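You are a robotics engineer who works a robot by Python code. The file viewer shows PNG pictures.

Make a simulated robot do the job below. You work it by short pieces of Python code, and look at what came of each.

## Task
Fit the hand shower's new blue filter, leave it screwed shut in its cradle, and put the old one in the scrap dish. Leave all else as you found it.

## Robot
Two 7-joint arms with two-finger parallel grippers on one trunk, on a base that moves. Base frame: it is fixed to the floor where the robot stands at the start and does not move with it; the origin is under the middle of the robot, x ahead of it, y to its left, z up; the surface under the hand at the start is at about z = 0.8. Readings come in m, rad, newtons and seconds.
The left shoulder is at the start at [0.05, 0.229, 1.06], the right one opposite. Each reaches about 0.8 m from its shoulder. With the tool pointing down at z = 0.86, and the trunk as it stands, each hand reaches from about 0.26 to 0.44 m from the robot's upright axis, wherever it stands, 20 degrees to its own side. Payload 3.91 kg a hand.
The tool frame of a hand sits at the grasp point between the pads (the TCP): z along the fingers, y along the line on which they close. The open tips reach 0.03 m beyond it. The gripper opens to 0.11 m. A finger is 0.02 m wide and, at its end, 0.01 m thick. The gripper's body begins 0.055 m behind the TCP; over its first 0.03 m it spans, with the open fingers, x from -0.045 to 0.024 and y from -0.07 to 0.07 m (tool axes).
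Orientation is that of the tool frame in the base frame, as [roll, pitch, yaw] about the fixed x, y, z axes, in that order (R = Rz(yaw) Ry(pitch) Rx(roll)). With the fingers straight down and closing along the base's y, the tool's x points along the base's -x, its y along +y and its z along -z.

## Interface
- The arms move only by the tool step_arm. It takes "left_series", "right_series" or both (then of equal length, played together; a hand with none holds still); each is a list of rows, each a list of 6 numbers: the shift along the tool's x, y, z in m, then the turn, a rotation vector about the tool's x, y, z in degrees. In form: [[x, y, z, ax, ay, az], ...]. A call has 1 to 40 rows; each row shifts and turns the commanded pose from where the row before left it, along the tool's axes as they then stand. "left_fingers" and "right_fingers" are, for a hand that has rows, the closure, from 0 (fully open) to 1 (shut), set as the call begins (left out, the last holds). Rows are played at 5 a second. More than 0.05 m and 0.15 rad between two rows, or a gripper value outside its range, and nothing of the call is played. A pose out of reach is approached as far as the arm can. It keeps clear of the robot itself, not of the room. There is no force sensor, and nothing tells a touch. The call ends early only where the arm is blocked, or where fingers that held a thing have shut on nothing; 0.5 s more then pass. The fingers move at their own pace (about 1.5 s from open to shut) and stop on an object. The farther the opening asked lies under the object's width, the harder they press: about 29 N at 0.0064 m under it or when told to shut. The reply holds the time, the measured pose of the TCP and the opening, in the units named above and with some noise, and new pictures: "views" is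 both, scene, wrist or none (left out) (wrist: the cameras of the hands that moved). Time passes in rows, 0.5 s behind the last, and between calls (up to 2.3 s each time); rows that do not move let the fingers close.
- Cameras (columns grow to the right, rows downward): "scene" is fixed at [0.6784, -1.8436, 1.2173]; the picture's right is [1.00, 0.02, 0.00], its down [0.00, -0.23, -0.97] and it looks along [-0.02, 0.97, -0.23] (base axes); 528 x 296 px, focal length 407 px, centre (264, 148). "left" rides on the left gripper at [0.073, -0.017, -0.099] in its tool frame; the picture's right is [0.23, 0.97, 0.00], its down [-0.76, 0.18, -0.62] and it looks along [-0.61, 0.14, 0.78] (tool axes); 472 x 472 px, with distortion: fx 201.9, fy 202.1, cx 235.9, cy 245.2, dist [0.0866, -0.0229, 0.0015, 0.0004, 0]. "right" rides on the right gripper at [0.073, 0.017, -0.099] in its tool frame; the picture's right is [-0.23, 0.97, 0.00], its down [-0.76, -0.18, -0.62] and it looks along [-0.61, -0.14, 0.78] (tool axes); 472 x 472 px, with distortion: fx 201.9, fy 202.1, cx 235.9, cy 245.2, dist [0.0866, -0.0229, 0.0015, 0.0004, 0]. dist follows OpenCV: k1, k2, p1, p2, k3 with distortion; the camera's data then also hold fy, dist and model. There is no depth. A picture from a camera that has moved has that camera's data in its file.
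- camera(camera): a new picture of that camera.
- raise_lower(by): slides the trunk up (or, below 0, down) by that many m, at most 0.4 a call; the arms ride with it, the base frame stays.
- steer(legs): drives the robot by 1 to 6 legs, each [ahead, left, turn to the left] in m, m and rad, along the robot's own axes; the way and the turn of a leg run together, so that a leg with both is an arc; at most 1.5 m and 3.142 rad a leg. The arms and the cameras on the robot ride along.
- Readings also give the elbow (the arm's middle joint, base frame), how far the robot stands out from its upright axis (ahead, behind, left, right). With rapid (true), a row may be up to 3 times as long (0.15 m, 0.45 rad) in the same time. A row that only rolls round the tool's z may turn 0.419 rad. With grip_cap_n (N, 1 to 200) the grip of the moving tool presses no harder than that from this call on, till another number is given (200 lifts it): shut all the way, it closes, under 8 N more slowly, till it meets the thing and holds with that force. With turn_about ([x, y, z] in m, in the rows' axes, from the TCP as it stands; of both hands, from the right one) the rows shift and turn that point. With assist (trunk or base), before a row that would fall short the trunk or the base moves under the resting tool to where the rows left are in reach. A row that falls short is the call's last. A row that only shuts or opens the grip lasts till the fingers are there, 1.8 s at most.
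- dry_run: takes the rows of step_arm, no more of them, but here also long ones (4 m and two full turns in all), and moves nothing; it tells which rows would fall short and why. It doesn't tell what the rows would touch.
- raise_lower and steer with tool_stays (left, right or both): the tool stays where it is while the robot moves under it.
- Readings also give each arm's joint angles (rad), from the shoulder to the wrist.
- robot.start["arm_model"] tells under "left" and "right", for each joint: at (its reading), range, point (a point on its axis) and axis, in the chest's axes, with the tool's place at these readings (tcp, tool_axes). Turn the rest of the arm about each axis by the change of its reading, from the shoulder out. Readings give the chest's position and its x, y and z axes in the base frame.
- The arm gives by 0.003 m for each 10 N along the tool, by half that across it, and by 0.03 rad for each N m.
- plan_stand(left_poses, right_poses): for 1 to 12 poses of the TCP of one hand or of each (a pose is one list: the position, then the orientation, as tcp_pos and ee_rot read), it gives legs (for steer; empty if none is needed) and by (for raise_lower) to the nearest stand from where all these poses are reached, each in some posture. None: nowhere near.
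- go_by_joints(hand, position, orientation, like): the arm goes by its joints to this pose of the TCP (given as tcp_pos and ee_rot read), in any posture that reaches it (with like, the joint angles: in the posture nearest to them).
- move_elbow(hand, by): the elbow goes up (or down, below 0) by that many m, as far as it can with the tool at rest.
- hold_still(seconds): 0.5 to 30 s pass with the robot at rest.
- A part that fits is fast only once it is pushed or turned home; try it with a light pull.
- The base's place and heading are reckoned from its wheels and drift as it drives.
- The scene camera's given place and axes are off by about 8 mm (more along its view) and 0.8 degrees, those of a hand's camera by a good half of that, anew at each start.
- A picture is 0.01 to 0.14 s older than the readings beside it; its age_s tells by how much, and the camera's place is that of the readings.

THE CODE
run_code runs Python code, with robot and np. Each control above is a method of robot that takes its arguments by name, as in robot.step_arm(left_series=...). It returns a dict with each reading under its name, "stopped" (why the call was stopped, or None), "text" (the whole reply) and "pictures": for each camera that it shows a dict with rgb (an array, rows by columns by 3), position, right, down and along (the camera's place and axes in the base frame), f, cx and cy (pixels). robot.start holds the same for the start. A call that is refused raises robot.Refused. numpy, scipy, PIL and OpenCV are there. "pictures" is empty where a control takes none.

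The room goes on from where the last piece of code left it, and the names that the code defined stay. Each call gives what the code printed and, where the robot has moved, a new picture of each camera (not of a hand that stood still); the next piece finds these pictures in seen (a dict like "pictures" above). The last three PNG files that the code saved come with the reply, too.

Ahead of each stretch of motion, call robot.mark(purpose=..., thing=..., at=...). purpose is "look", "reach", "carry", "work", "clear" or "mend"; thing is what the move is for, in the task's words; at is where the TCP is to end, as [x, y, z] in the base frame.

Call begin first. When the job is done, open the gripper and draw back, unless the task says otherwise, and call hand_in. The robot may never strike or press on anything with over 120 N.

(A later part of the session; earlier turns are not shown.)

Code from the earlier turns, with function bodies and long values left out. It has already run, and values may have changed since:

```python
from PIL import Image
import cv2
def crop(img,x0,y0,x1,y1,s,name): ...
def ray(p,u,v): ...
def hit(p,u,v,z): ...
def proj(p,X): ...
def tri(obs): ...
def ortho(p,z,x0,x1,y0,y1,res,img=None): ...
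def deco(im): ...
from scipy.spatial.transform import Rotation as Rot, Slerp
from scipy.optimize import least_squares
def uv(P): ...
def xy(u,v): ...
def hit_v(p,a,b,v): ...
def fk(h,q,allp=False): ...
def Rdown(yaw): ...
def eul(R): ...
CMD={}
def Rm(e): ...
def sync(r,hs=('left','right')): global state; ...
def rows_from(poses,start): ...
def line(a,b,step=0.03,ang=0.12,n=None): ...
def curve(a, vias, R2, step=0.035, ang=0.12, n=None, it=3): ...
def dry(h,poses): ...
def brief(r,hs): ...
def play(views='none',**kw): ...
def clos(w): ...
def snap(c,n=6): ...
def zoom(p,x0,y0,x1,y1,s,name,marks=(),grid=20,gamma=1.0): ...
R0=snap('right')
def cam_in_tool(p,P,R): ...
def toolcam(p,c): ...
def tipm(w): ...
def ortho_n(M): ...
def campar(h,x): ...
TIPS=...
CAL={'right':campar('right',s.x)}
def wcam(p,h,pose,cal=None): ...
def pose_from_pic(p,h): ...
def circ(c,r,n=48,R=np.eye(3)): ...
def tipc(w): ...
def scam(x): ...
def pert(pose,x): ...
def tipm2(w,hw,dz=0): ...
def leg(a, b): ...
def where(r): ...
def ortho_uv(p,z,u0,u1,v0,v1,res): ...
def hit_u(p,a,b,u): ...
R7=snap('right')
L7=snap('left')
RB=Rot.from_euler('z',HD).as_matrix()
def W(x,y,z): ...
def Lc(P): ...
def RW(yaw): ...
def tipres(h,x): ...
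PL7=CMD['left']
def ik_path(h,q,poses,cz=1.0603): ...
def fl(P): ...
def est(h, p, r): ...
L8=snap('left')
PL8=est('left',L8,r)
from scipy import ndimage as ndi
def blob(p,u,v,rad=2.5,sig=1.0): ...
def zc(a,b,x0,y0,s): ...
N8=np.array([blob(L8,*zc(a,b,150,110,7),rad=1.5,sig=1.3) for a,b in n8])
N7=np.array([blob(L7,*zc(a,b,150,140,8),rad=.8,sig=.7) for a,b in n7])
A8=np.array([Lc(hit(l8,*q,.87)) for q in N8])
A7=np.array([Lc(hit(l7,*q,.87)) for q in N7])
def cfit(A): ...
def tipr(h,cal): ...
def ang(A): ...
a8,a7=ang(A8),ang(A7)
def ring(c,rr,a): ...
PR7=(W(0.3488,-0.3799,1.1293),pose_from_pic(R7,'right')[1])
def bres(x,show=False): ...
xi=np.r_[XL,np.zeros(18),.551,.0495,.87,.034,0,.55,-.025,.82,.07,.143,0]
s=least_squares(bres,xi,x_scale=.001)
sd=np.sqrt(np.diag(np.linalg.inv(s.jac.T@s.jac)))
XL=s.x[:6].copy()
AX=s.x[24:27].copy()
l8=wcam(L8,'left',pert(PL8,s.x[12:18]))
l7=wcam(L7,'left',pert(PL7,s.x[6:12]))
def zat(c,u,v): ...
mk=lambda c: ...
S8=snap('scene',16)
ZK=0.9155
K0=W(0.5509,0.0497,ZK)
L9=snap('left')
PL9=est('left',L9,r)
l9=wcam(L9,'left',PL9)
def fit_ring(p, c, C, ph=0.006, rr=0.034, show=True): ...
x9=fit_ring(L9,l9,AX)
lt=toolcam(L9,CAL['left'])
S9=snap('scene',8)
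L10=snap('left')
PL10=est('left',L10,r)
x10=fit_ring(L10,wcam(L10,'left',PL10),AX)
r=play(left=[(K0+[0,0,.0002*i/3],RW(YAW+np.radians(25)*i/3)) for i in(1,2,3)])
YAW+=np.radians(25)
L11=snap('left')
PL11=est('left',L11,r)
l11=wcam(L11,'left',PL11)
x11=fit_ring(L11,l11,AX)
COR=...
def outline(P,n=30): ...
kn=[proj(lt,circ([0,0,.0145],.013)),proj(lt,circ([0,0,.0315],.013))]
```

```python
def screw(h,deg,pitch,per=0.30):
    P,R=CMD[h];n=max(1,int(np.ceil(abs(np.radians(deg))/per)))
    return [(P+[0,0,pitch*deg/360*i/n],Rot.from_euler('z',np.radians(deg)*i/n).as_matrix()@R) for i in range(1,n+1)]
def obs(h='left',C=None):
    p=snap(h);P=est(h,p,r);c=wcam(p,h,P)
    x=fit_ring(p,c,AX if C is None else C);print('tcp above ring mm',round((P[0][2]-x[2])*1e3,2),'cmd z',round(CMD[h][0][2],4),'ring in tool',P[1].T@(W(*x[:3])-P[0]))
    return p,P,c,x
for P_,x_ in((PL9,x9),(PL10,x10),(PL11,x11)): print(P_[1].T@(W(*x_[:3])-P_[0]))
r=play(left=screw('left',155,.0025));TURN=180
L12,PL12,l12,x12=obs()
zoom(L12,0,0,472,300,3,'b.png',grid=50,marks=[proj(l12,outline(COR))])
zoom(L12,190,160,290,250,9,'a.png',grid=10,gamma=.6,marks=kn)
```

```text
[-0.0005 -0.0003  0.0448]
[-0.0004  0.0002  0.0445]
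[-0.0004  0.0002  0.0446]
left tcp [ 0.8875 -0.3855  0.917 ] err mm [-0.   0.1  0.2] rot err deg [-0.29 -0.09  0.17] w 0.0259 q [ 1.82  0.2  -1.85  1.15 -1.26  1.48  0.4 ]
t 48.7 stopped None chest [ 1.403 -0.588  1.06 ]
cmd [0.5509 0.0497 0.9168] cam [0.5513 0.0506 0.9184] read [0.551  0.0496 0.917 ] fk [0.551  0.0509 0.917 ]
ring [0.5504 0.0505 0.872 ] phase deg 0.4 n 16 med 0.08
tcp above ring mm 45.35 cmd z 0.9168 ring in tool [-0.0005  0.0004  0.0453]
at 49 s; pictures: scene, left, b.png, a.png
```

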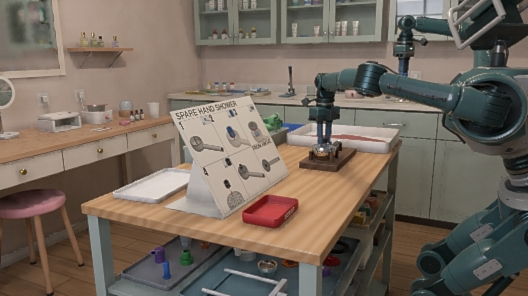

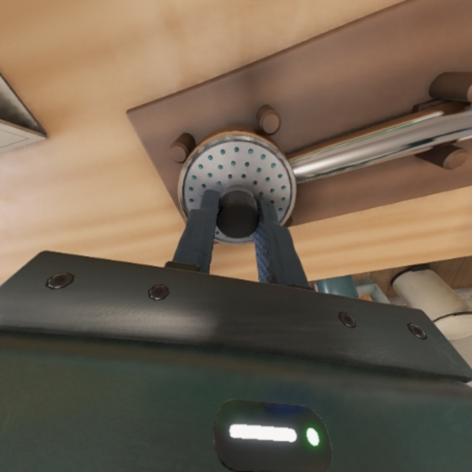

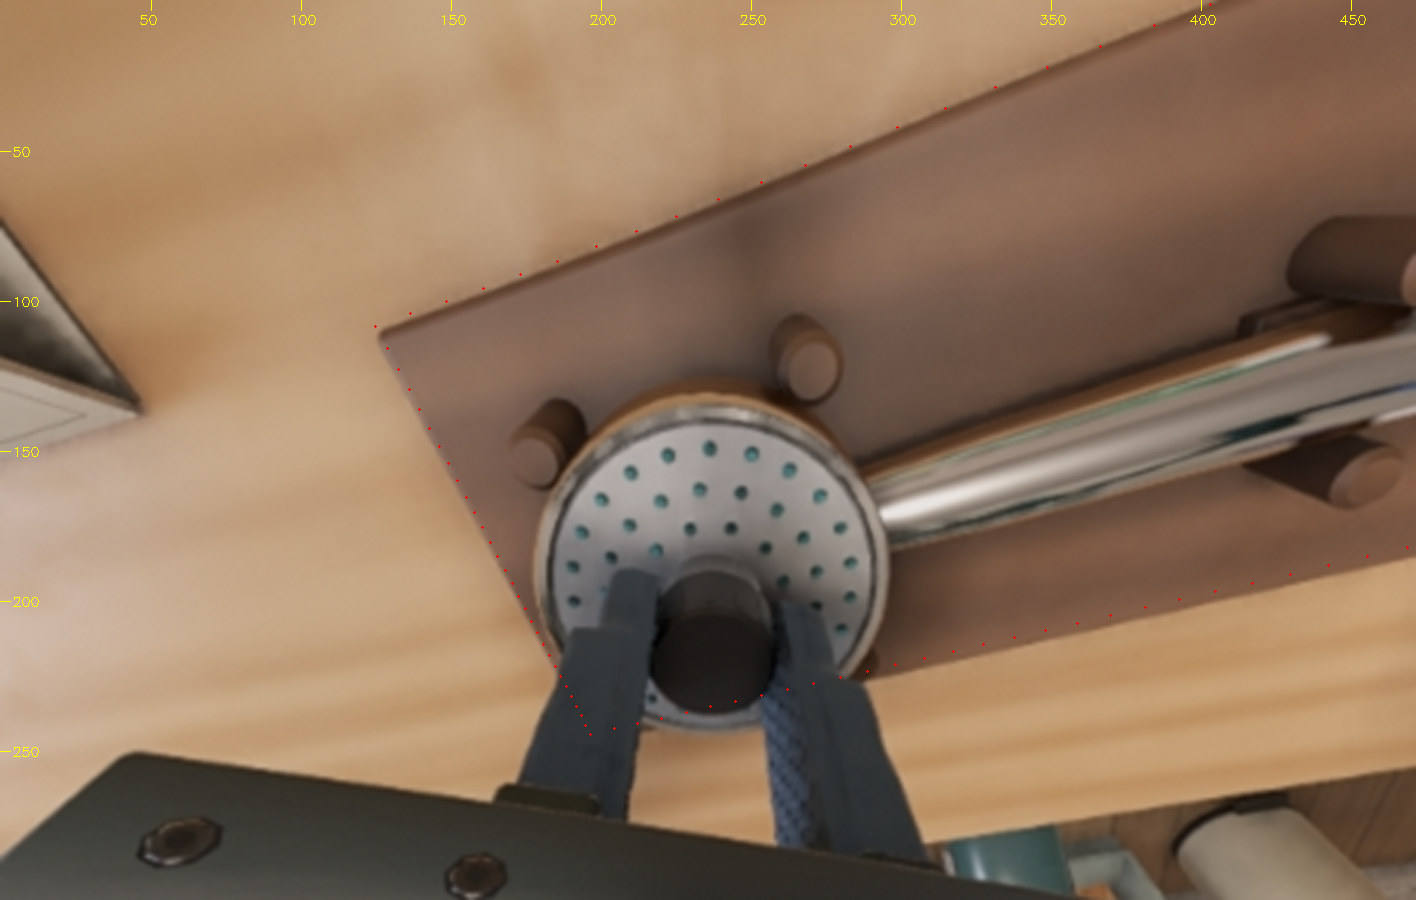

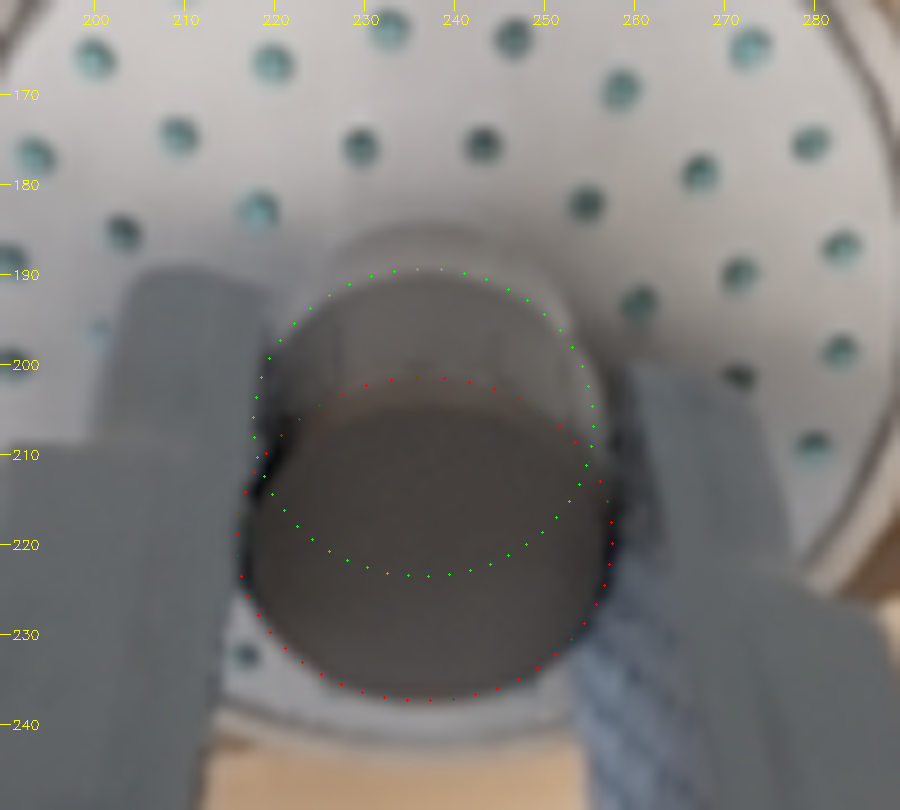

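```python
r=play(left=screw('left',140,.001));TURN+=140
L13,PL13,l13,x13=obs()
print([l for l in r['text'].split('\n') if 'allow' in l])
zoom(L13,0,0,472,300,3,'b.png',grid=50,marks=[proj(l13,outline(COR))])
zoom(L13,190,160,290,250,9,'a.png',grid=10,gamma=.6,marks=kn)
```

```text
left tcp [ 0.8875 -0.3854  0.917 ] err mm [-0.   0.2 -0.2] rot err deg [ 0.05 -0.04  0.04] w 0.0259 q [ 1.94  0.16 -2.06  1.15 -1.06  1.35  2.79]
t 50.9 stopped None chest [ 1.402 -0.588  1.06 ]
cmd [0.5509 0.0497 0.9172] cam [0.5518 0.0498 0.9171] read [0.551  0.0495 0.917 ] fk [0.5508 0.0511 0.9164]
ring [0.5515 0.05   0.8714] phase deg 0.56 n 16 med 0.1
tcp above ring mm 45.37 cmd z 0.9172 ring in tool [-0.0005  0.0003  0.0454]
["left joints allow a turn about the tool's z of: [5.76, -0.349]"]
at 51 s; pictures: scene, left, b.png, a.png
```

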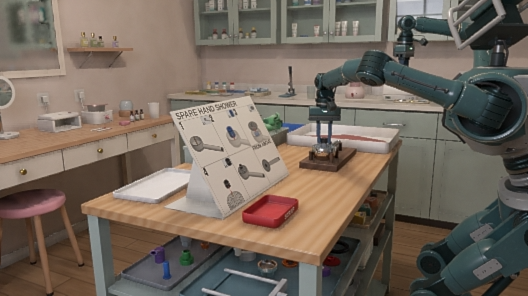

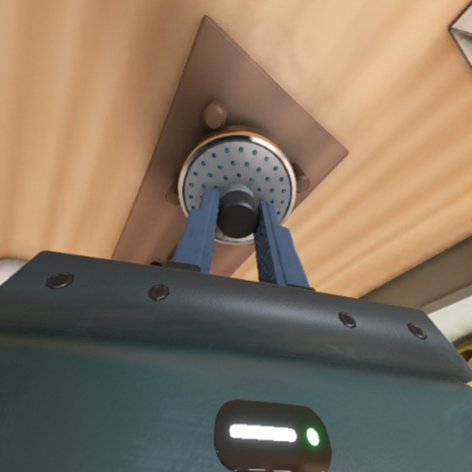

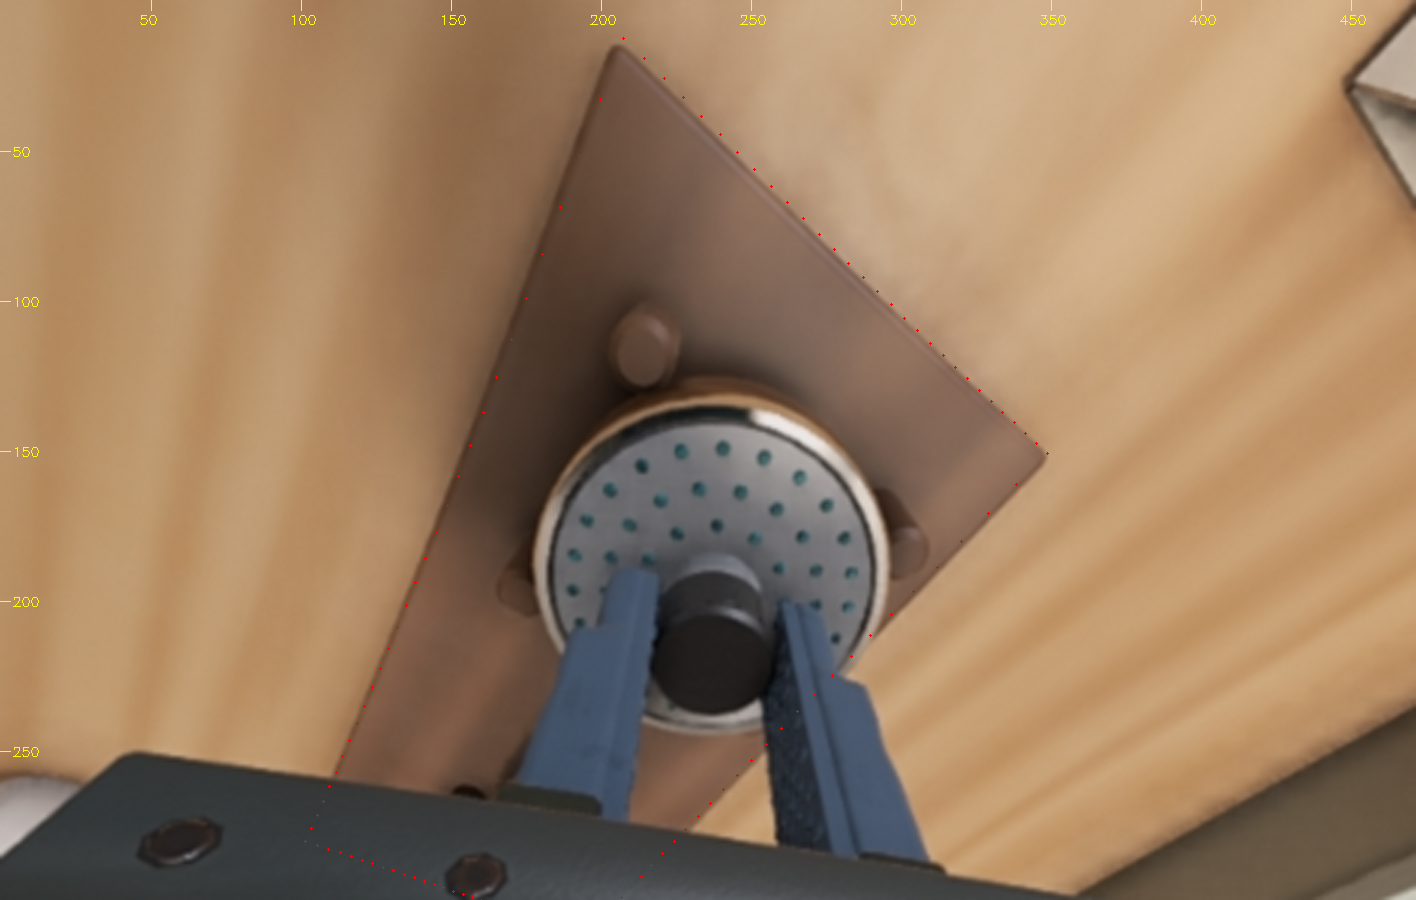

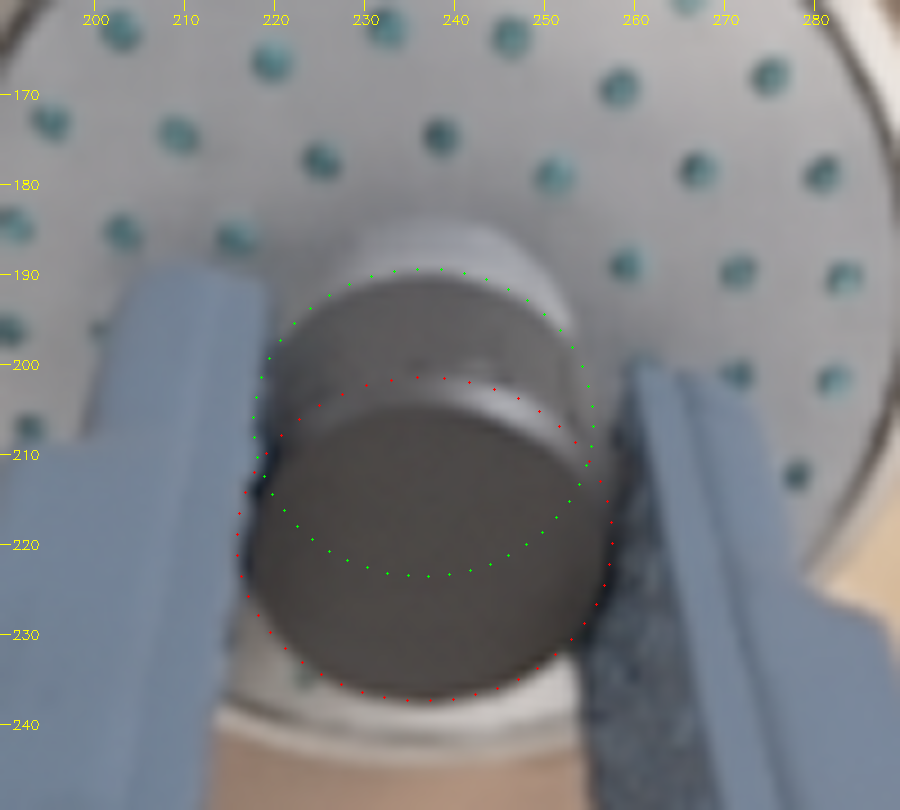

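```python
Pk=CMD['left']
r=play(left=line(Pk,(Pk[0]+[0,0,.003],Pk[1]),n=2))
L14,PL14,l14,x14=obs()
zoom(L14,0,0,472,300,3,'b.png',grid=50,marks=[proj(l14,outline(COR))])
zoom(L14,190,160,290,250,9,'a.png',grid=10,gamma=.6,marks=kn)
```

```text
left tcp [ 0.8867 -0.3857  0.9207] err mm [-0.8 -0.1  0.5] rot err deg [-0.17 -0.02  0.1 ] w 0.0259 q [ 1.94  0.15 -2.06  1.15 -1.05  1.36  2.79]
t 51.7 stopped None chest [ 1.402 -0.588  1.06 ]
cmd [0.5509 0.0497 0.9202] cam [0.5505 0.0502 0.9213] read [0.5516 0.0502 0.9207] fk [0.5505 0.0498 0.9195]
ring [0.5511 0.0497 0.8748] phase deg 0.36 n 15 med 0.07
tcp above ring mm 45.41 cmd z 0.9202 ring in tool [-0.0005  0.0003  0.0454]
at 52 s; pictures: scene, left, b.png, a.png
```

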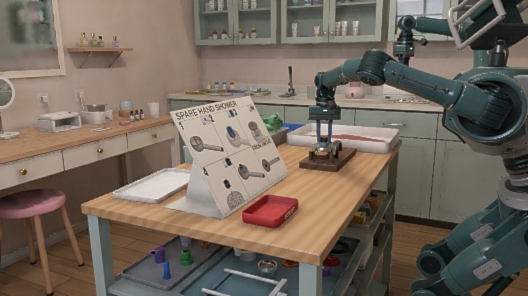

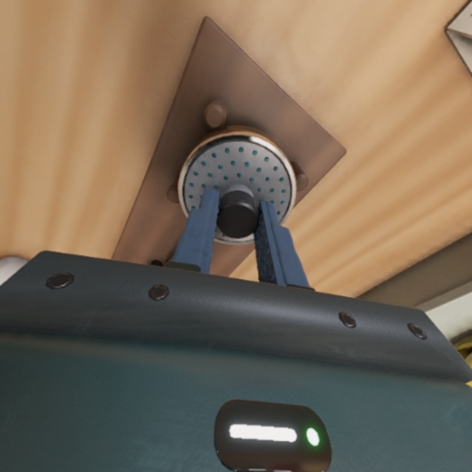

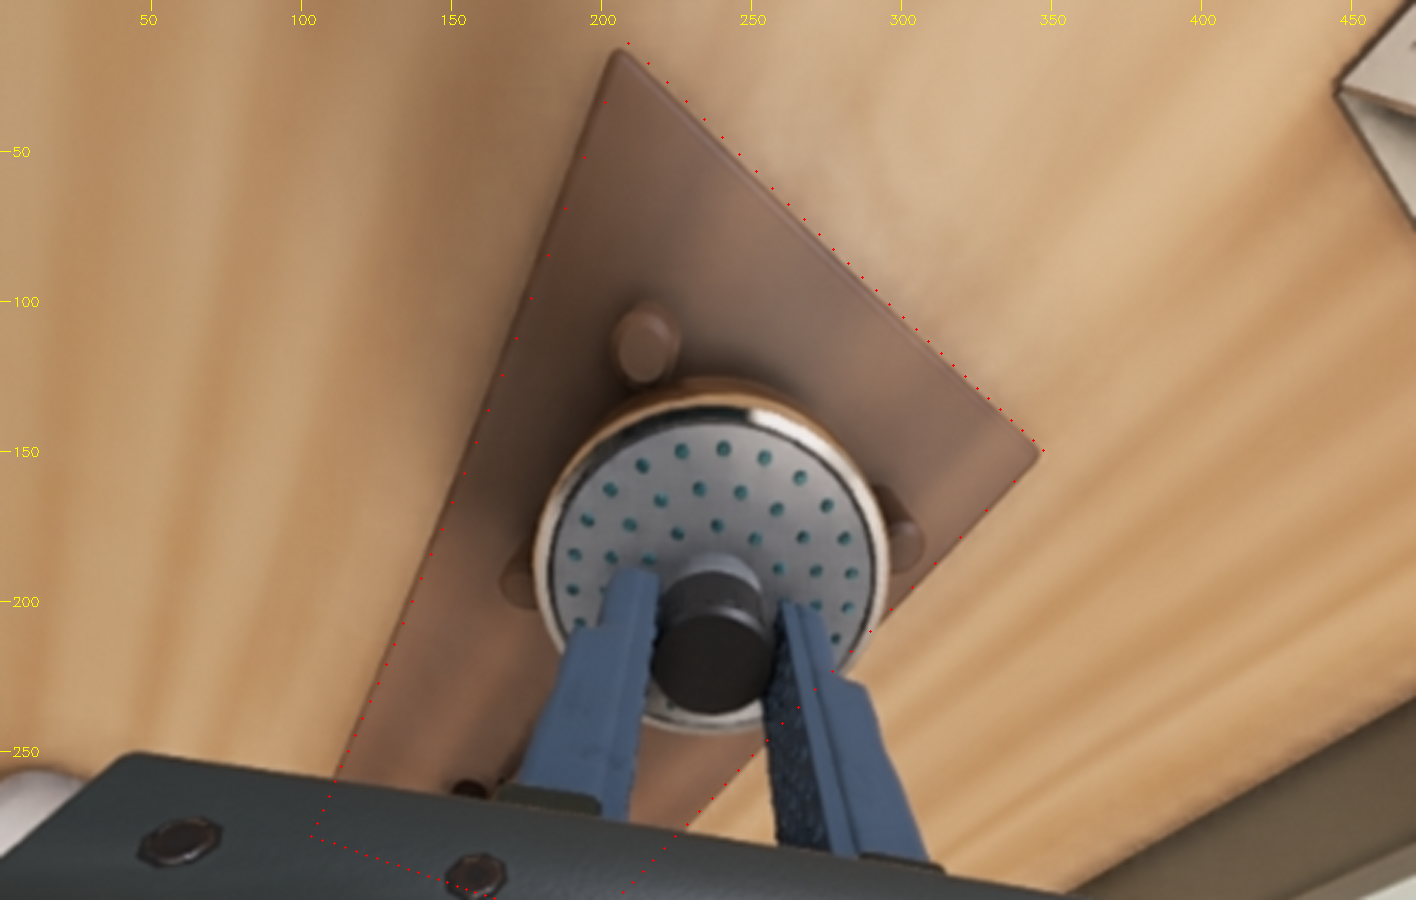

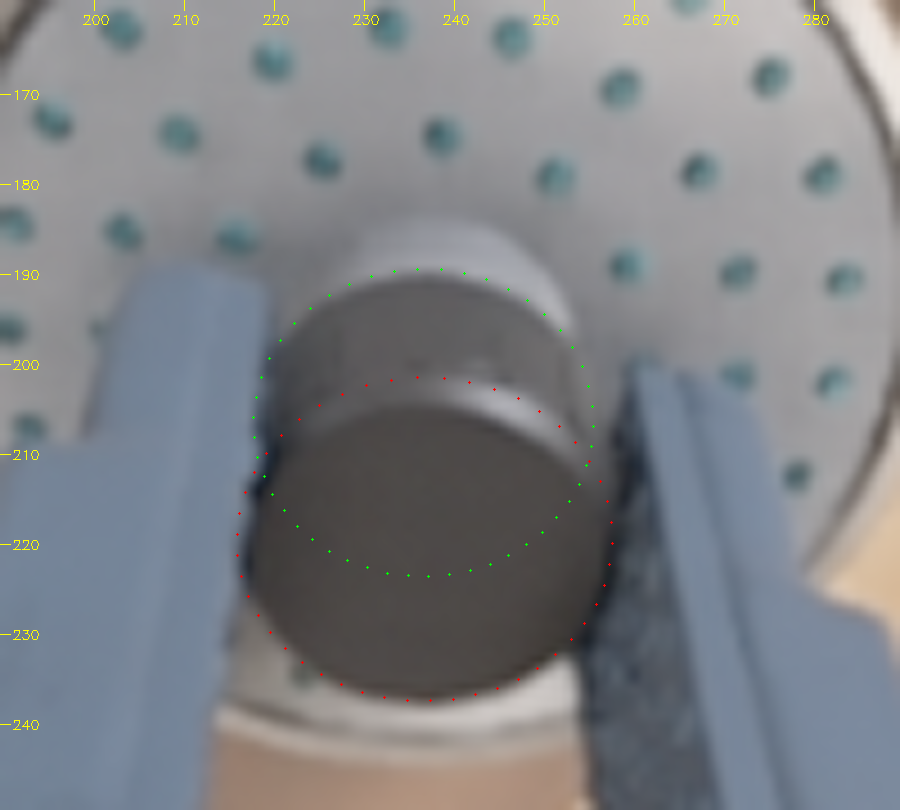

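```python
r=play(left=line(CMD['left'],(Pk[0]-[0,0,.0006],Pk[1]),n=2))
def rewind(deg,z=None,w=.040):
    global r
    P,R=CMD['left']
    pz=0 if z is None else (z-P[2])/deg*360
    r=play(left=[CMD['left']]+screw('left',deg,pz,per=.40),left_fingers=clos(w))
rewind(-320)
L15,PL15,l15,x15=obs()
r=play(left=[CMD['left']]*2+screw('left',320,.003),left_fingers=1.0);TURN+=320
L16,PL16,l16,x16=obs()
zoom(L15,190,160,290,250,9,'a.png',grid=10,gamma=.6,marks=kn)
zoom(L16,190,160,290,250,9,'b.png',grid=10,gamma=.6,marks=kn)
```

```text
left tcp [ 0.8876 -0.3837  0.9162] err mm [ 0.1  1.9 -0.4] rot err deg [-0.17 -0.02  0.1 ] w 0.0259 q [ 1.93  0.15 -2.06  1.15 -1.06  1.36  2.79]
t 52.5 stopped None chest [ 1.402 -0.588  1.06 ]
left tcp [ 0.8873 -0.3846  0.9171] err mm [-0.2  1.   0.5] rot err deg [ 0.31 -0.25 -0.14] w 0.0398 q [ 1.71  0.22 -1.65  1.14 -1.42  1.58 -2.72]
t 56.6 stopped None chest [ 1.402 -0.587  1.059]
cmd [0.5509 0.0497 0.9166] cam [0.5517 0.0492 0.9178] read [0.5515 0.0489 0.9171] fk [0.5517 0.0505 0.917 ]
ring [0.5517 0.0499 0.8717] phase deg 0.35 n 18 med 0.07
tcp above ring mm 45.49 cmd z 0.9166 ring in tool [0.0001 0.0004 0.0455]
left tcp [ 0.8875 -0.385   0.9173] err mm [-0.   0.6 -1.9] rot err deg [-0.29 -0.01 -0.07] w 0.0257 q [ 1.93  0.15 -2.06  1.14 -1.06  1.36  2.79]
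t 61.9 stopped None chest [ 1.401 -0.588  1.061]
cmd [0.5509 0.0497 0.9192] cam [0.5507 0.0492 0.9181] read [0.5512 0.0492 0.9173] fk [0.5505 0.0493 0.9163]
ring [0.5511 0.0494 0.8716] phase deg 0.3 n 15 med 0.1
tcp above ring mm 45.4 cmd z 0.9192 ring in tool [-0.0002  0.0004  0.0454]
at 62 s; pictures: scene, left, a.png, b.png
```

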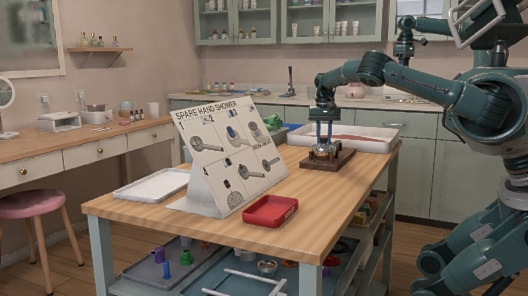

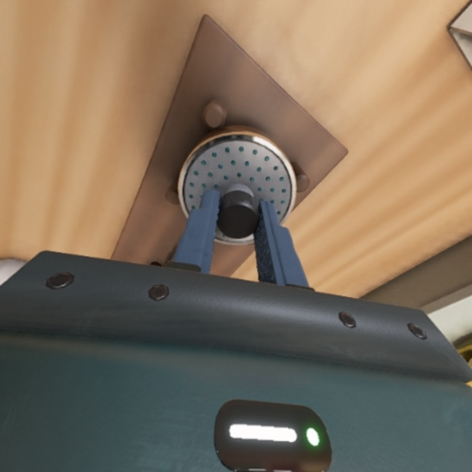

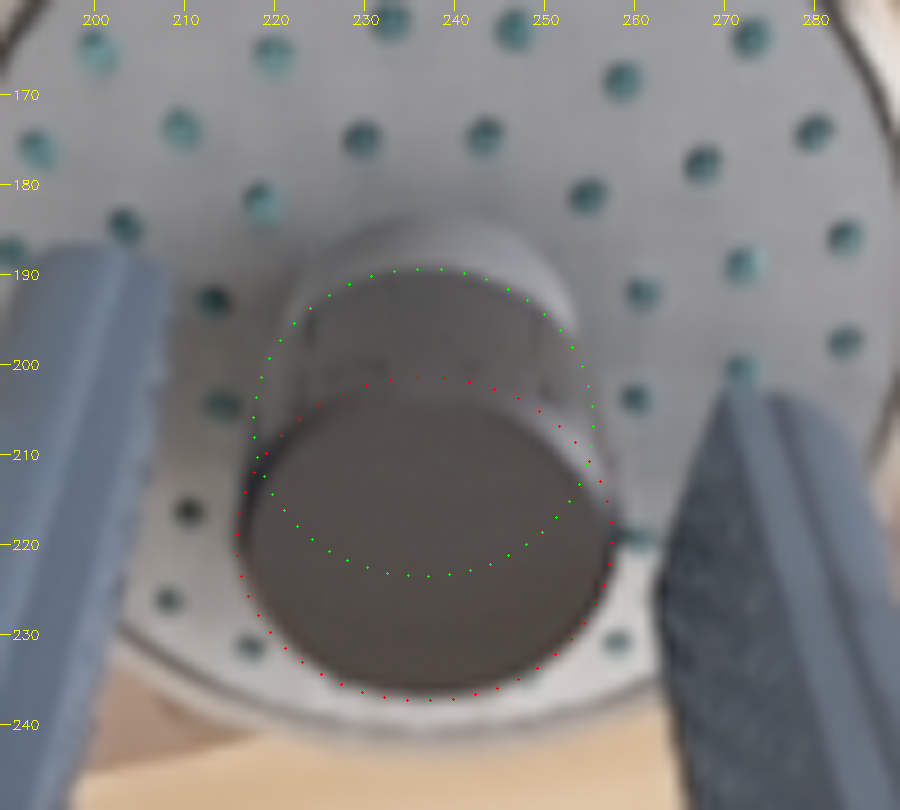

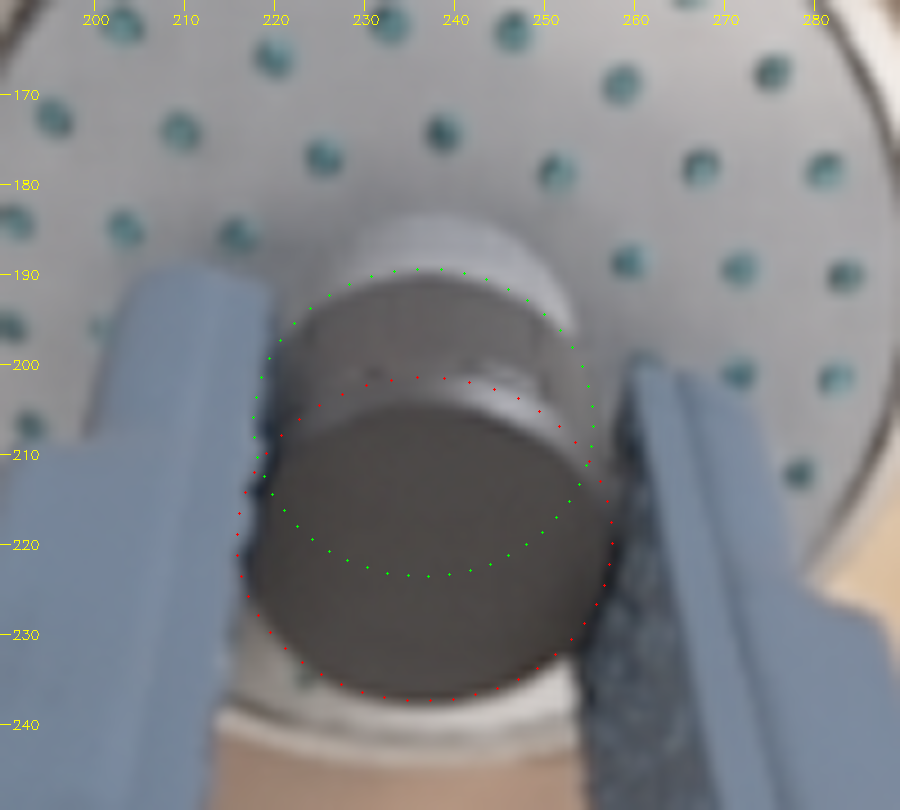

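```python
print(r['text'])
def edge_pts(p,c,center,rad,angs,sign=1,win=2.5,ch=None):
    g=p['rgb'].astype(float);g=g.mean(2) if ch is None else g@np.array(ch,float)
    g=ndi.gaussian_filter(g,.6);out=[];st=[]
    for a in angs:
        e=np.array([np.cos(a),np.sin(a),0]);q=proj(c,center+rad*e)[0];n=proj(c,center+(rad+.001)*e)[0]-q;n/=np.linalg.norm(n)
        t=np.arange(-win,win+.01,.05);v=ndi.map_coordinates(g,[q[1]+t*n[1],q[0]+t*n[0]],order=3);d=np.gradient(v,t)*sign
        i=np.argmax(d);out.append(q+t[i]*n);st.append(d[i])
    return np.array(out),np.array(st)
def knob_h(p,P,x):
    ct_=P[1].T@(W(*x[:3])-P[0]);angs=np.radians(np.arange(135,226,5))
    q,st=edge_pts(p,lt,np.array([ct_[0],ct_[1],.0145]),.013,angs)
    f=lambda z:[np.linalg.norm(hit(lt,*k,z[0])[:2]-ct_[:2])*1e3-12.5 for k in q]
    z=least_squares(f,[.0145],loss='cauchy',f_scale=.1,x_scale=.001).x[0]
    return round(z*1e3,2),round((ct_[2]-z)*1e3,2)
for n,a in (('9',(L9,PL9,x9)),('10',(L10,PL10,x10)),('11',(L11,PL11,x11)),('12',(L12,PL12,x12)),('13',(L13,PL13,x13)),('14',(L14,PL14,x14)),('15',(L15,PL15,x15)),('16',(L16,PL16,x16))):
    print(n,'knob top in tool, over plate',knob_h(*a))
def strip(p):
    g=p['rgb'][183:215,215:259].astype(np.float32).mean(2);g=cv2.resize(g,None,fx=9,fy=9,interpolation=cv2.INTER_CUBIC)
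    m=np.median(g[90:160,100:300]);return np.clip((g-m)*9+128,0,255).astype(np.uint8)
Image.fromarray(np.vstack([np.hstack([strip(p_) for p_ in ps]) for ps in((L10,L11,L12),(L13,L15,L16))])).save('a.png')
```

```text
clock: 61.9
left_tcp_pos: [0.8875, -0.385, 0.9173]
left_ee_rot: [-3.141, -0.005, -1.664]
left_grip_width: 0.0257
left_joint angles: [1.93, 0.152, -2.056, 1.145, -1.063, 1.363, 2.793]
left_elbow: [0.9801, -0.6652, 1.1609]
right_tcp_pos: [1.2601, -0.0904, 1.1284]
right_ee_rot: [3.136, -0.005, -0.668]
right_grip_width: 0.0387
right_joint angles: [0.021, 2.269, 0.305, 1.742, 2.325, -1.709, 0.532]
right_elbow: [1.5539, -0.1446, 1.265]
left joints allow a turn about the tool's z of: [5.76, -0.349]
trunk travel left (down, up): [-0.28, 0.223]
robot x, y, heading: [1.4024, -0.5872, 2.672]
stands out: [0.612, 0.295, 0.332, 0.534]
chest position: [1.401, -0.5878, 1.0607]
chest axes: [[-0.8938, 0.4485, -0.0002], [-0.4485, -0.8938, 0.0001], [-0.0002, 0.0002, 1.0]]
9 knob top in tool, over plate (np.float64(13.87), np.float64(30.93))
10 knob top in tool, over plate (np.float64(13.65), np.float64(30.87))
11 knob top in tool, over plate (np.float64(13.63), np.float64(30.92))
12 knob top in tool, over plate (np.float64(13.65), np.float64(31.7))
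13 knob top in tool, over plate (np.float64(13.77), np.float64(31.6))
14 knob top in tool, over plate (np.float64(13.83), np.float64(31.58))
15 knob top in tool, over plate (np.float64(13.71), np.float64(31.78))
16 knob top in tool, over plate (np.float64(13.14), np.float64(32.26))
at 62 s; pictures: a.png
```

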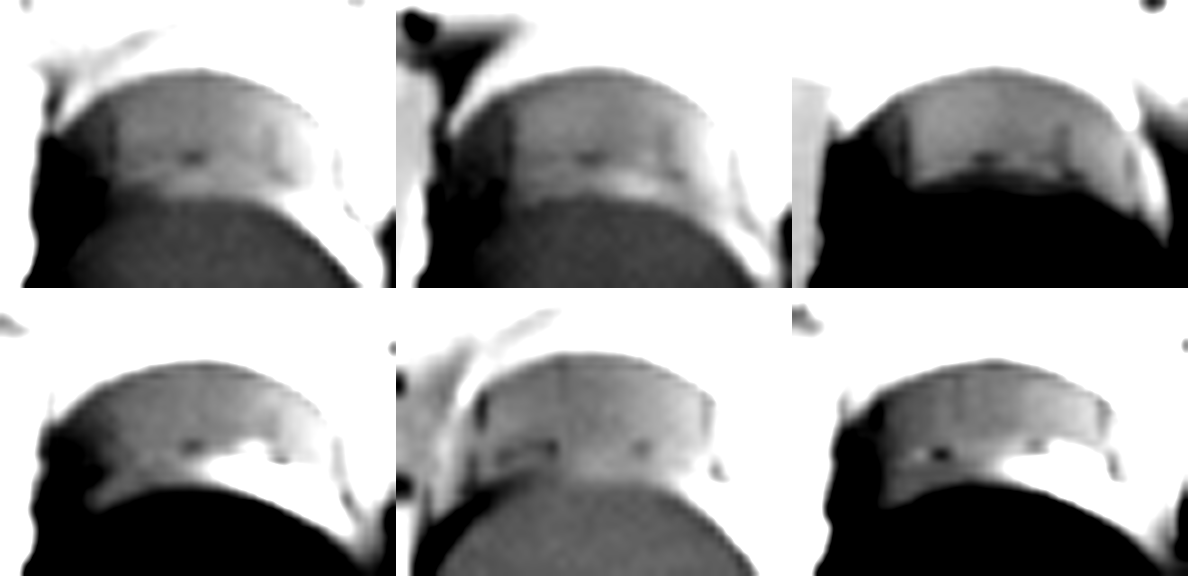

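```python
Pk=CMD['left']
r=play(left=line(Pk,(Pk[0]+[0,0,.002],Pk[1]),n=1))
L17,PL17,l17,x17=obs();print(knob_h(L17,PL17,x17))
```

```text
left tcp [ 0.8866 -0.3836  0.9194] err mm [-0.9  2.  -1.8] rot err deg [-0.22  0.11  0.04] w 0.0257 q [ 1.93  0.16 -2.05  1.14 -1.06  1.36  2.79]
t 62.4 stopped None chest [ 1.401 -0.588  1.061]
cmd [0.5509 0.0497 0.9212] cam [0.5518 0.0506 0.9212] read [0.5526 0.0483 0.9194] fk [0.551 0.05  0.919]
ring [0.5519 0.0498 0.8743] phase deg 0.36 n 15 med 0.05
tcp above ring mm 45.39 cmd z 0.9212 ring in tool [-0.0002  0.0004  0.0454]
(np.float64(13.12), np.float64(32.27))
at 62 s; pictures: scene
```

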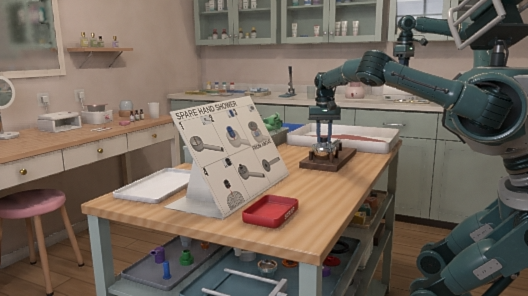

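```python
CMD['left']=(CMD['left'][0]-[0,0,.0016],CMD['left'][1])
def up(h,dz,n=1): return line(CMD[h],(CMD[h][0]+[0,0,dz],CMD[h][1]),n=n)
r=play(left=up('left',-.0026))
rewind(-320)
L18,PL18,l18,x18=obs();print(knob_h(L18,PL18,x18))
ps=[CMD['left']]*2+screw('left',320,.001);ps+=[(ps[-1][0]+[0,0,.0025],ps[-1][1])]
r=play(left=ps,left_fingers=1.0);TURN+=320
L19,PL19,l19,x19=obs();print(knob_h(L19,PL19,x19))
zoom(L19,190,160,290,250,9,'b.png',grid=10,gamma=.6,marks=kn)
```

```text
left tcp [ 0.8885 -0.385   0.9164] err mm [ 1.   0.6 -0.6] rot err deg [-0.21  0.23  0.04] w 0.0257 q [ 1.93  0.16 -2.06  1.15 -1.06  1.36  2.8 ]
t 62.9 stopped None chest [ 1.401 -0.588  1.061]
left tcp [ 0.8872 -0.3846  0.9172] err mm [-0.3  1.   0.2] rot err deg [ 0.08 -0.12 -0.08] w 0.0395 q [ 1.71  0.22 -1.65  1.15 -1.43  1.58 -2.72]
t 66.5 stopped None chest [ 1.402 -0.587  1.059]
cmd [0.5509 0.0497 0.917 ] cam [0.5514 0.0507 0.9181] read [0.5516 0.049  0.9172] fk [0.5505 0.0497 0.9181]
ring [0.5517 0.0489 0.8713] phase deg 0.23 n 18 med 0.11
tcp above ring mm 46.57 cmd z 0.917 ring in tool [-0.001  -0.0003  0.0466]
(np.float64(14.31), np.float64(32.26))
left tcp [ 0.888  -0.3848  0.9193] err mm [ 0.5  0.8 -1.1] rot err deg [-0.12 -0.08 -0.13] w 0.0257 q [ 1.93  0.15 -2.05  1.14 -1.06  1.37  2.79]
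t 71.7 stopped None chest [ 1.402 -0.587  1.061]
cmd [0.5509 0.0497 0.9204] cam [0.5507 0.0506 0.9191] read [0.5508 0.0488 0.9193] fk [0.551  0.0499 0.9188]
ring [0.5517 0.049  0.8715] phase deg 0.06 n 16 med 0.09
tcp above ring mm 47.46 cmd z 0.9204 ring in tool [-0.0011  0.0006  0.0475]
(np.float64(14.41), np.float64(33.05))
at 72 s; pictures: scene, b.png
```

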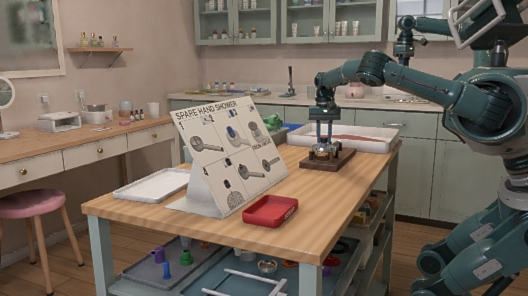

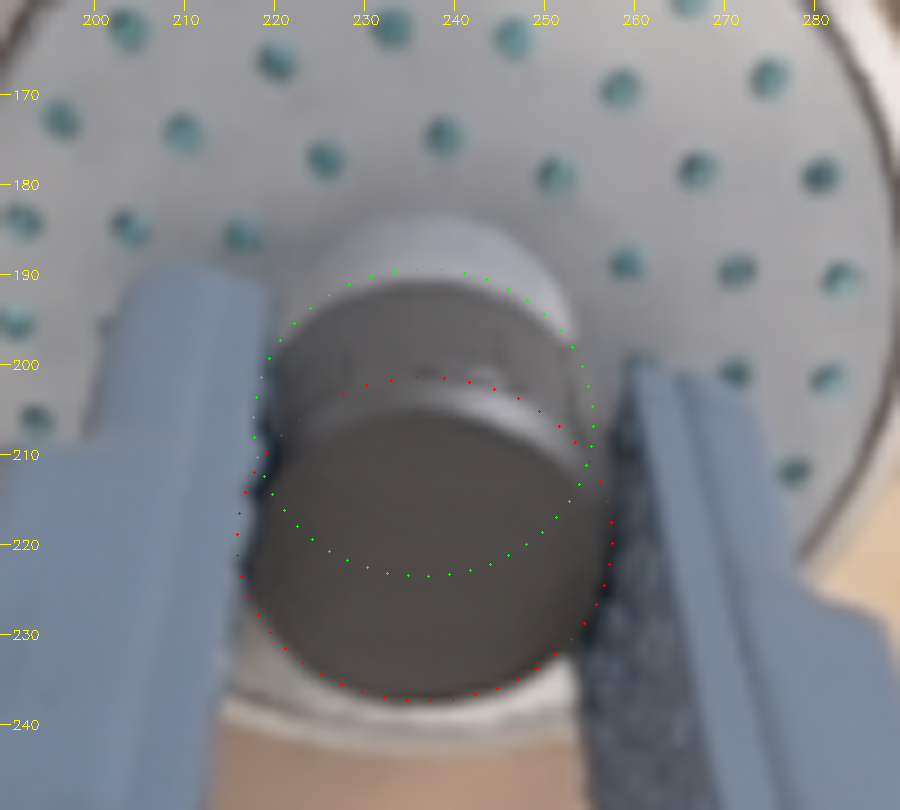

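```python
r=play(left=up('left',.0025))
L20,PL20,l20,x20=obs();print(knob_h(L20,PL20,x20))
```

```text
left tcp [ 0.8869 -0.3851  0.92  ] err mm [-0.6  0.5 -2.9] rot err deg [-0.11  0.03 -0.24] w 0.0257 q [ 1.94  0.15 -2.05  1.14 -1.06  1.37  2.79]
t 72.3 stopped None chest [ 1.402 -0.587  1.061]
cmd [0.5509 0.0497 0.9229] cam [0.5512 0.0501 0.9224] read [0.5517 0.0495 0.92  ] fk [0.5507 0.0494 0.9213]
ring [0.5649 0.031  0.8422] phase deg 5.52 n 2 med 0.0
tcp above ring mm 79.04 cmd z 0.9229 ring in tool [-0.0227  0.0062  0.0789]
(np.float64(14.48), np.float64(64.45))
at 72 s; pictures: scene
```

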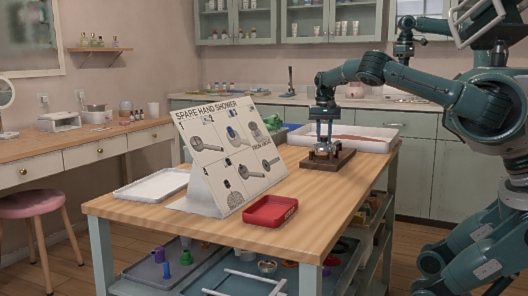

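```python
def fit_ring2(p,c,C,ph=0.006,show=True,phs=(0,)):
    g=p['rgb'][...,0].astype(float);d=ndi.gaussian_filter(g,1.4)-ndi.gaussian_filter(g,2.5);a=np.radians(np.arange(24)*15.)
    best=None
    for dp in phs:
      base=ring(C,.034,a+ph+dp)
      for dx in np.arange(-.003,.0031,.001):
        for dy in np.arange(-.003,.0031,.001):
            for dz in np.arange(-.002,.0061,.002):
                q=proj(c,base+RB@np.array([dx,dy,dz]));sc=np.clip(ndi.map_coordinates(d,[q[:,1],q[:,0]],order=1),-20,0).sum()
                if best is None or sc<best[0]: best=(sc,np.array(C)+[dx,dy,dz],ph+dp)
    return fit_ring(p,c,best[1],best[2],show=show)
def obs(h='left',C=None,**k):
    p=snap(h);P=est(h,p,r);c=wcam(p,h,P)
    x=fit_ring2(p,c,AX if C is None else C,**k);print('ring in tool',P[1].T@(W(*x[:3])-P[0]))
    return p,P,c,x
l20=wcam(L20,'left',PL20);x20=fit_ring2(L20,l20,AX);print(PL20[1].T@(W(*x20[:3])-PL20[0]),knob_h(L20,PL20,x20))
zoom(L19,150,90,330,260,5,'a.png',grid=10,gamma=.8,marks=kn)
zoom(L20,150,90,330,260,5,'b.png',grid=10,gamma=.8,marks=kn)
```

```text
ring [0.5519 0.049  0.8738] phase deg -0.1 n 16 med 0.1
[-0.0011  0.0006  0.0475] (np.float64(14.47), np.float64(33.02))
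at 72 s; pictures: a.png, b.png
```

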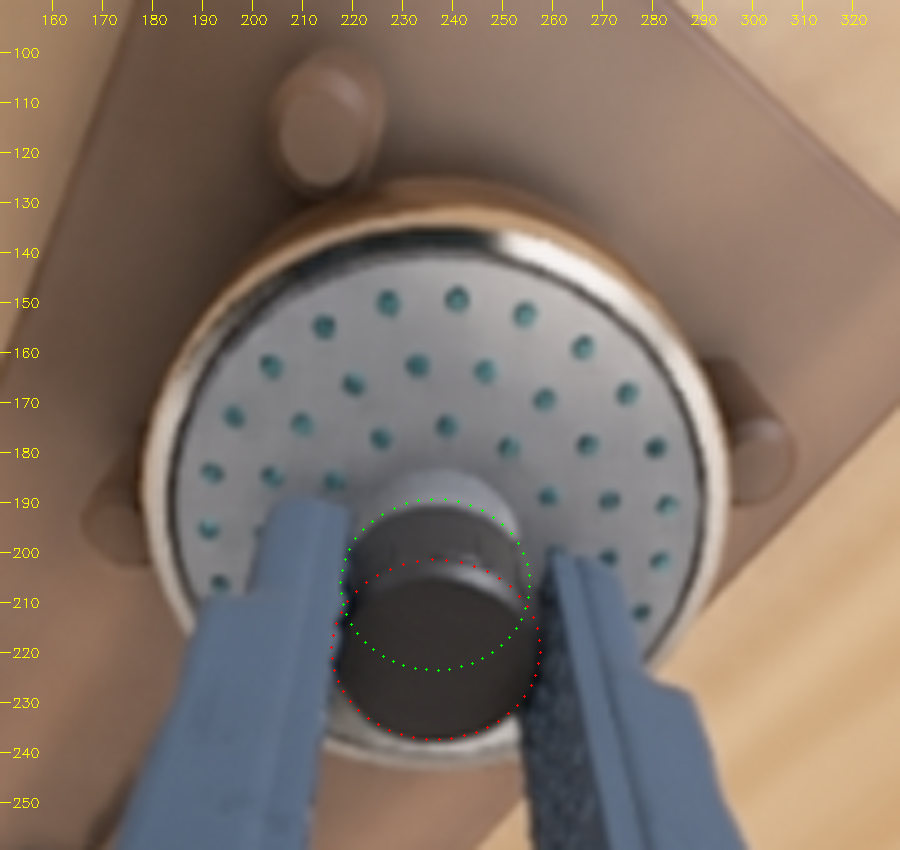

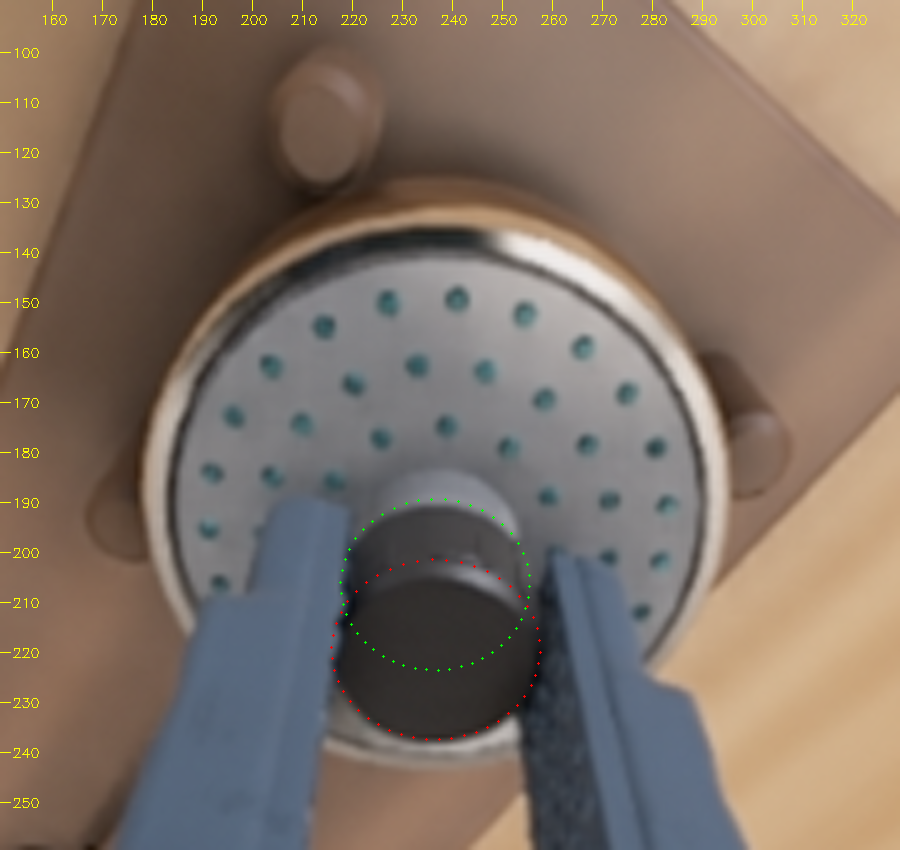

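```python
def set_z(P): CMD['left']=(np.r_[CMD['left'][0][:2],P[0][2]],CMD['left'][1])
def stroke(Pprev,xprev):
    global r,TURN
    set_z(Pprev)
    r=play(left=up('left',-(xprev[2]-0.8712)-.0005))
    rewind(-320)
    a=obs();k0=knob_h(a[0],a[1],a[3]);print('before',k0)
    d=W(*a[3][:3])-a[1][0];d[2]=0
    if np.linalg.norm(d)<.0006: d*=0
    keep=CMD['left'];CMD['left']=(keep[0]+d,keep[1])
    ps=[CMD['left']]*2+screw('left',320,.002);CMD['left']=keep
    ps+=[(ps[-1][0]+[0,0,.003],ps[-1][1])]
    r=play(left=ps,left_fingers=1.0);TURN+=320
    b=obs();k1=knob_h(b[0],b[1],b[3]);print('after',TURN,k1)
    return b,k1[1]-k0[1]
b,rise=stroke(PL20,x20)
if rise<1.4 and b[3][2]>0.8725: b,rise=stroke(b[1],b[3])
zoom(b[0],150,90,330,260,5,'b.png',grid=10,gamma=.8,marks=kn)
```

```text
left tcp [ 0.8874 -0.3848  0.9192] err mm [-0.1  0.8  1. ] rot err deg [-0.11  0.03 -0.24] w 0.0257 q [ 1.93  0.15 -2.05  1.14 -1.06  1.37  2.79]
t 72.9 stopped None chest [ 1.402 -0.587  1.061]
left tcp [ 0.8863 -0.3855  0.9189] err mm [-1.2  0.1  0.7] rot err deg [ 0.16 -0.14 -0.25] w 0.0398 q [ 1.71  0.22 -1.65  1.15 -1.42  1.58 -2.72]
t 76.6 stopped None chest [ 1.402 -0.587  1.061]
cmd [0.5509 0.0497 0.9182] cam [0.5508 0.0506 0.9203] read [0.552  0.0502 0.9189] fk [0.5506 0.0504 0.9193]
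ring [0.5525 0.0497 0.8705] phase deg -0.14 n 16 med 0.08
ring in tool [-0.0016  0.0004  0.0489]
before (np.float64(15.88), np.float64(33.01))
left tcp [ 0.8866 -0.3836  0.922 ] err mm [ 0.1  0.8 -1. ] rot err deg [ 0.04 -0.21 -0.13] w 0.026 q [ 1.93  0.16 -2.03  1.13 -1.07  1.38  2.79]
t 81.5 stopped None chest [ 1.402 -0.587  1.062]
cmd [0.5524 0.0491 0.923 ] cam [0.5508 0.0484 0.9246] read [0.5526 0.0483 0.922 ] fk [0.552  0.0486 0.9234]
ring [0.5523 0.0482 0.8735] phase deg -0.06 n 16 med 0.09
ring in tool [-0.0004  0.0005  0.0499]
after 1280 (np.float64(16.14), np.float64(33.72))
left tcp [ 0.8872 -0.384   0.9215] err mm [0.7 0.4 0.9] rot err deg [-0.07 -0.09 -0.07] w 0.026 q [ 1.92  0.15 -2.04  1.13 -1.07  1.38  2.79]
t 82.1 stopped None chest [ 1.402 -0.588  1.063]
left tcp [ 0.8858 -0.3827  0.9219] err mm [-0.7  1.7  1.3] rot err deg [ 0.04 -0.36 -0.31] w 0.04 q [ 1.72  0.22 -1.65  1.13 -1.42  1.59 -2.73]
t 86.0 stopped None chest [ 1.402 -0.587  1.059]
cmd [0.5524 0.0491 0.9206] cam [0.5517 0.0498 0.9218] read [0.5537 0.0479 0.9219] fk [0.5521 0.0495 0.9214]
ring [0.5526 0.049  0.8708] phase deg -0.1 n 16 med 0.1
ring in tool [-0.0004  0.0002  0.0509]
before (np.float64(16.69), np.float64(34.18))
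left tcp [ 0.8862 -0.3829  0.9261] err mm [-0.3  1.5  0.8] rot err deg [ 0.04 -0.15 -0.3 ] w 0.0256 q [ 1.93  0.16 -2.03  1.13 -1.07  1.39  2.78]
t 91.0 stopped None chest [ 1.402 -0.587  1.059]
cmd [0.5524 0.0491 0.9253] cam [0.5528 0.0494 0.9269] read [0.5533 0.0479 0.9261] fk [0.5524 0.0488 0.9257]
ring [0.553  0.0479 0.8709] phase deg -0.64 n 15 med 0.05
ring in tool [-0.0008 -0.      0.0552]
after 1600 (np.float64(16.69), np.float64(38.52))
at 91 s; pictures: scene, left, b.png
```

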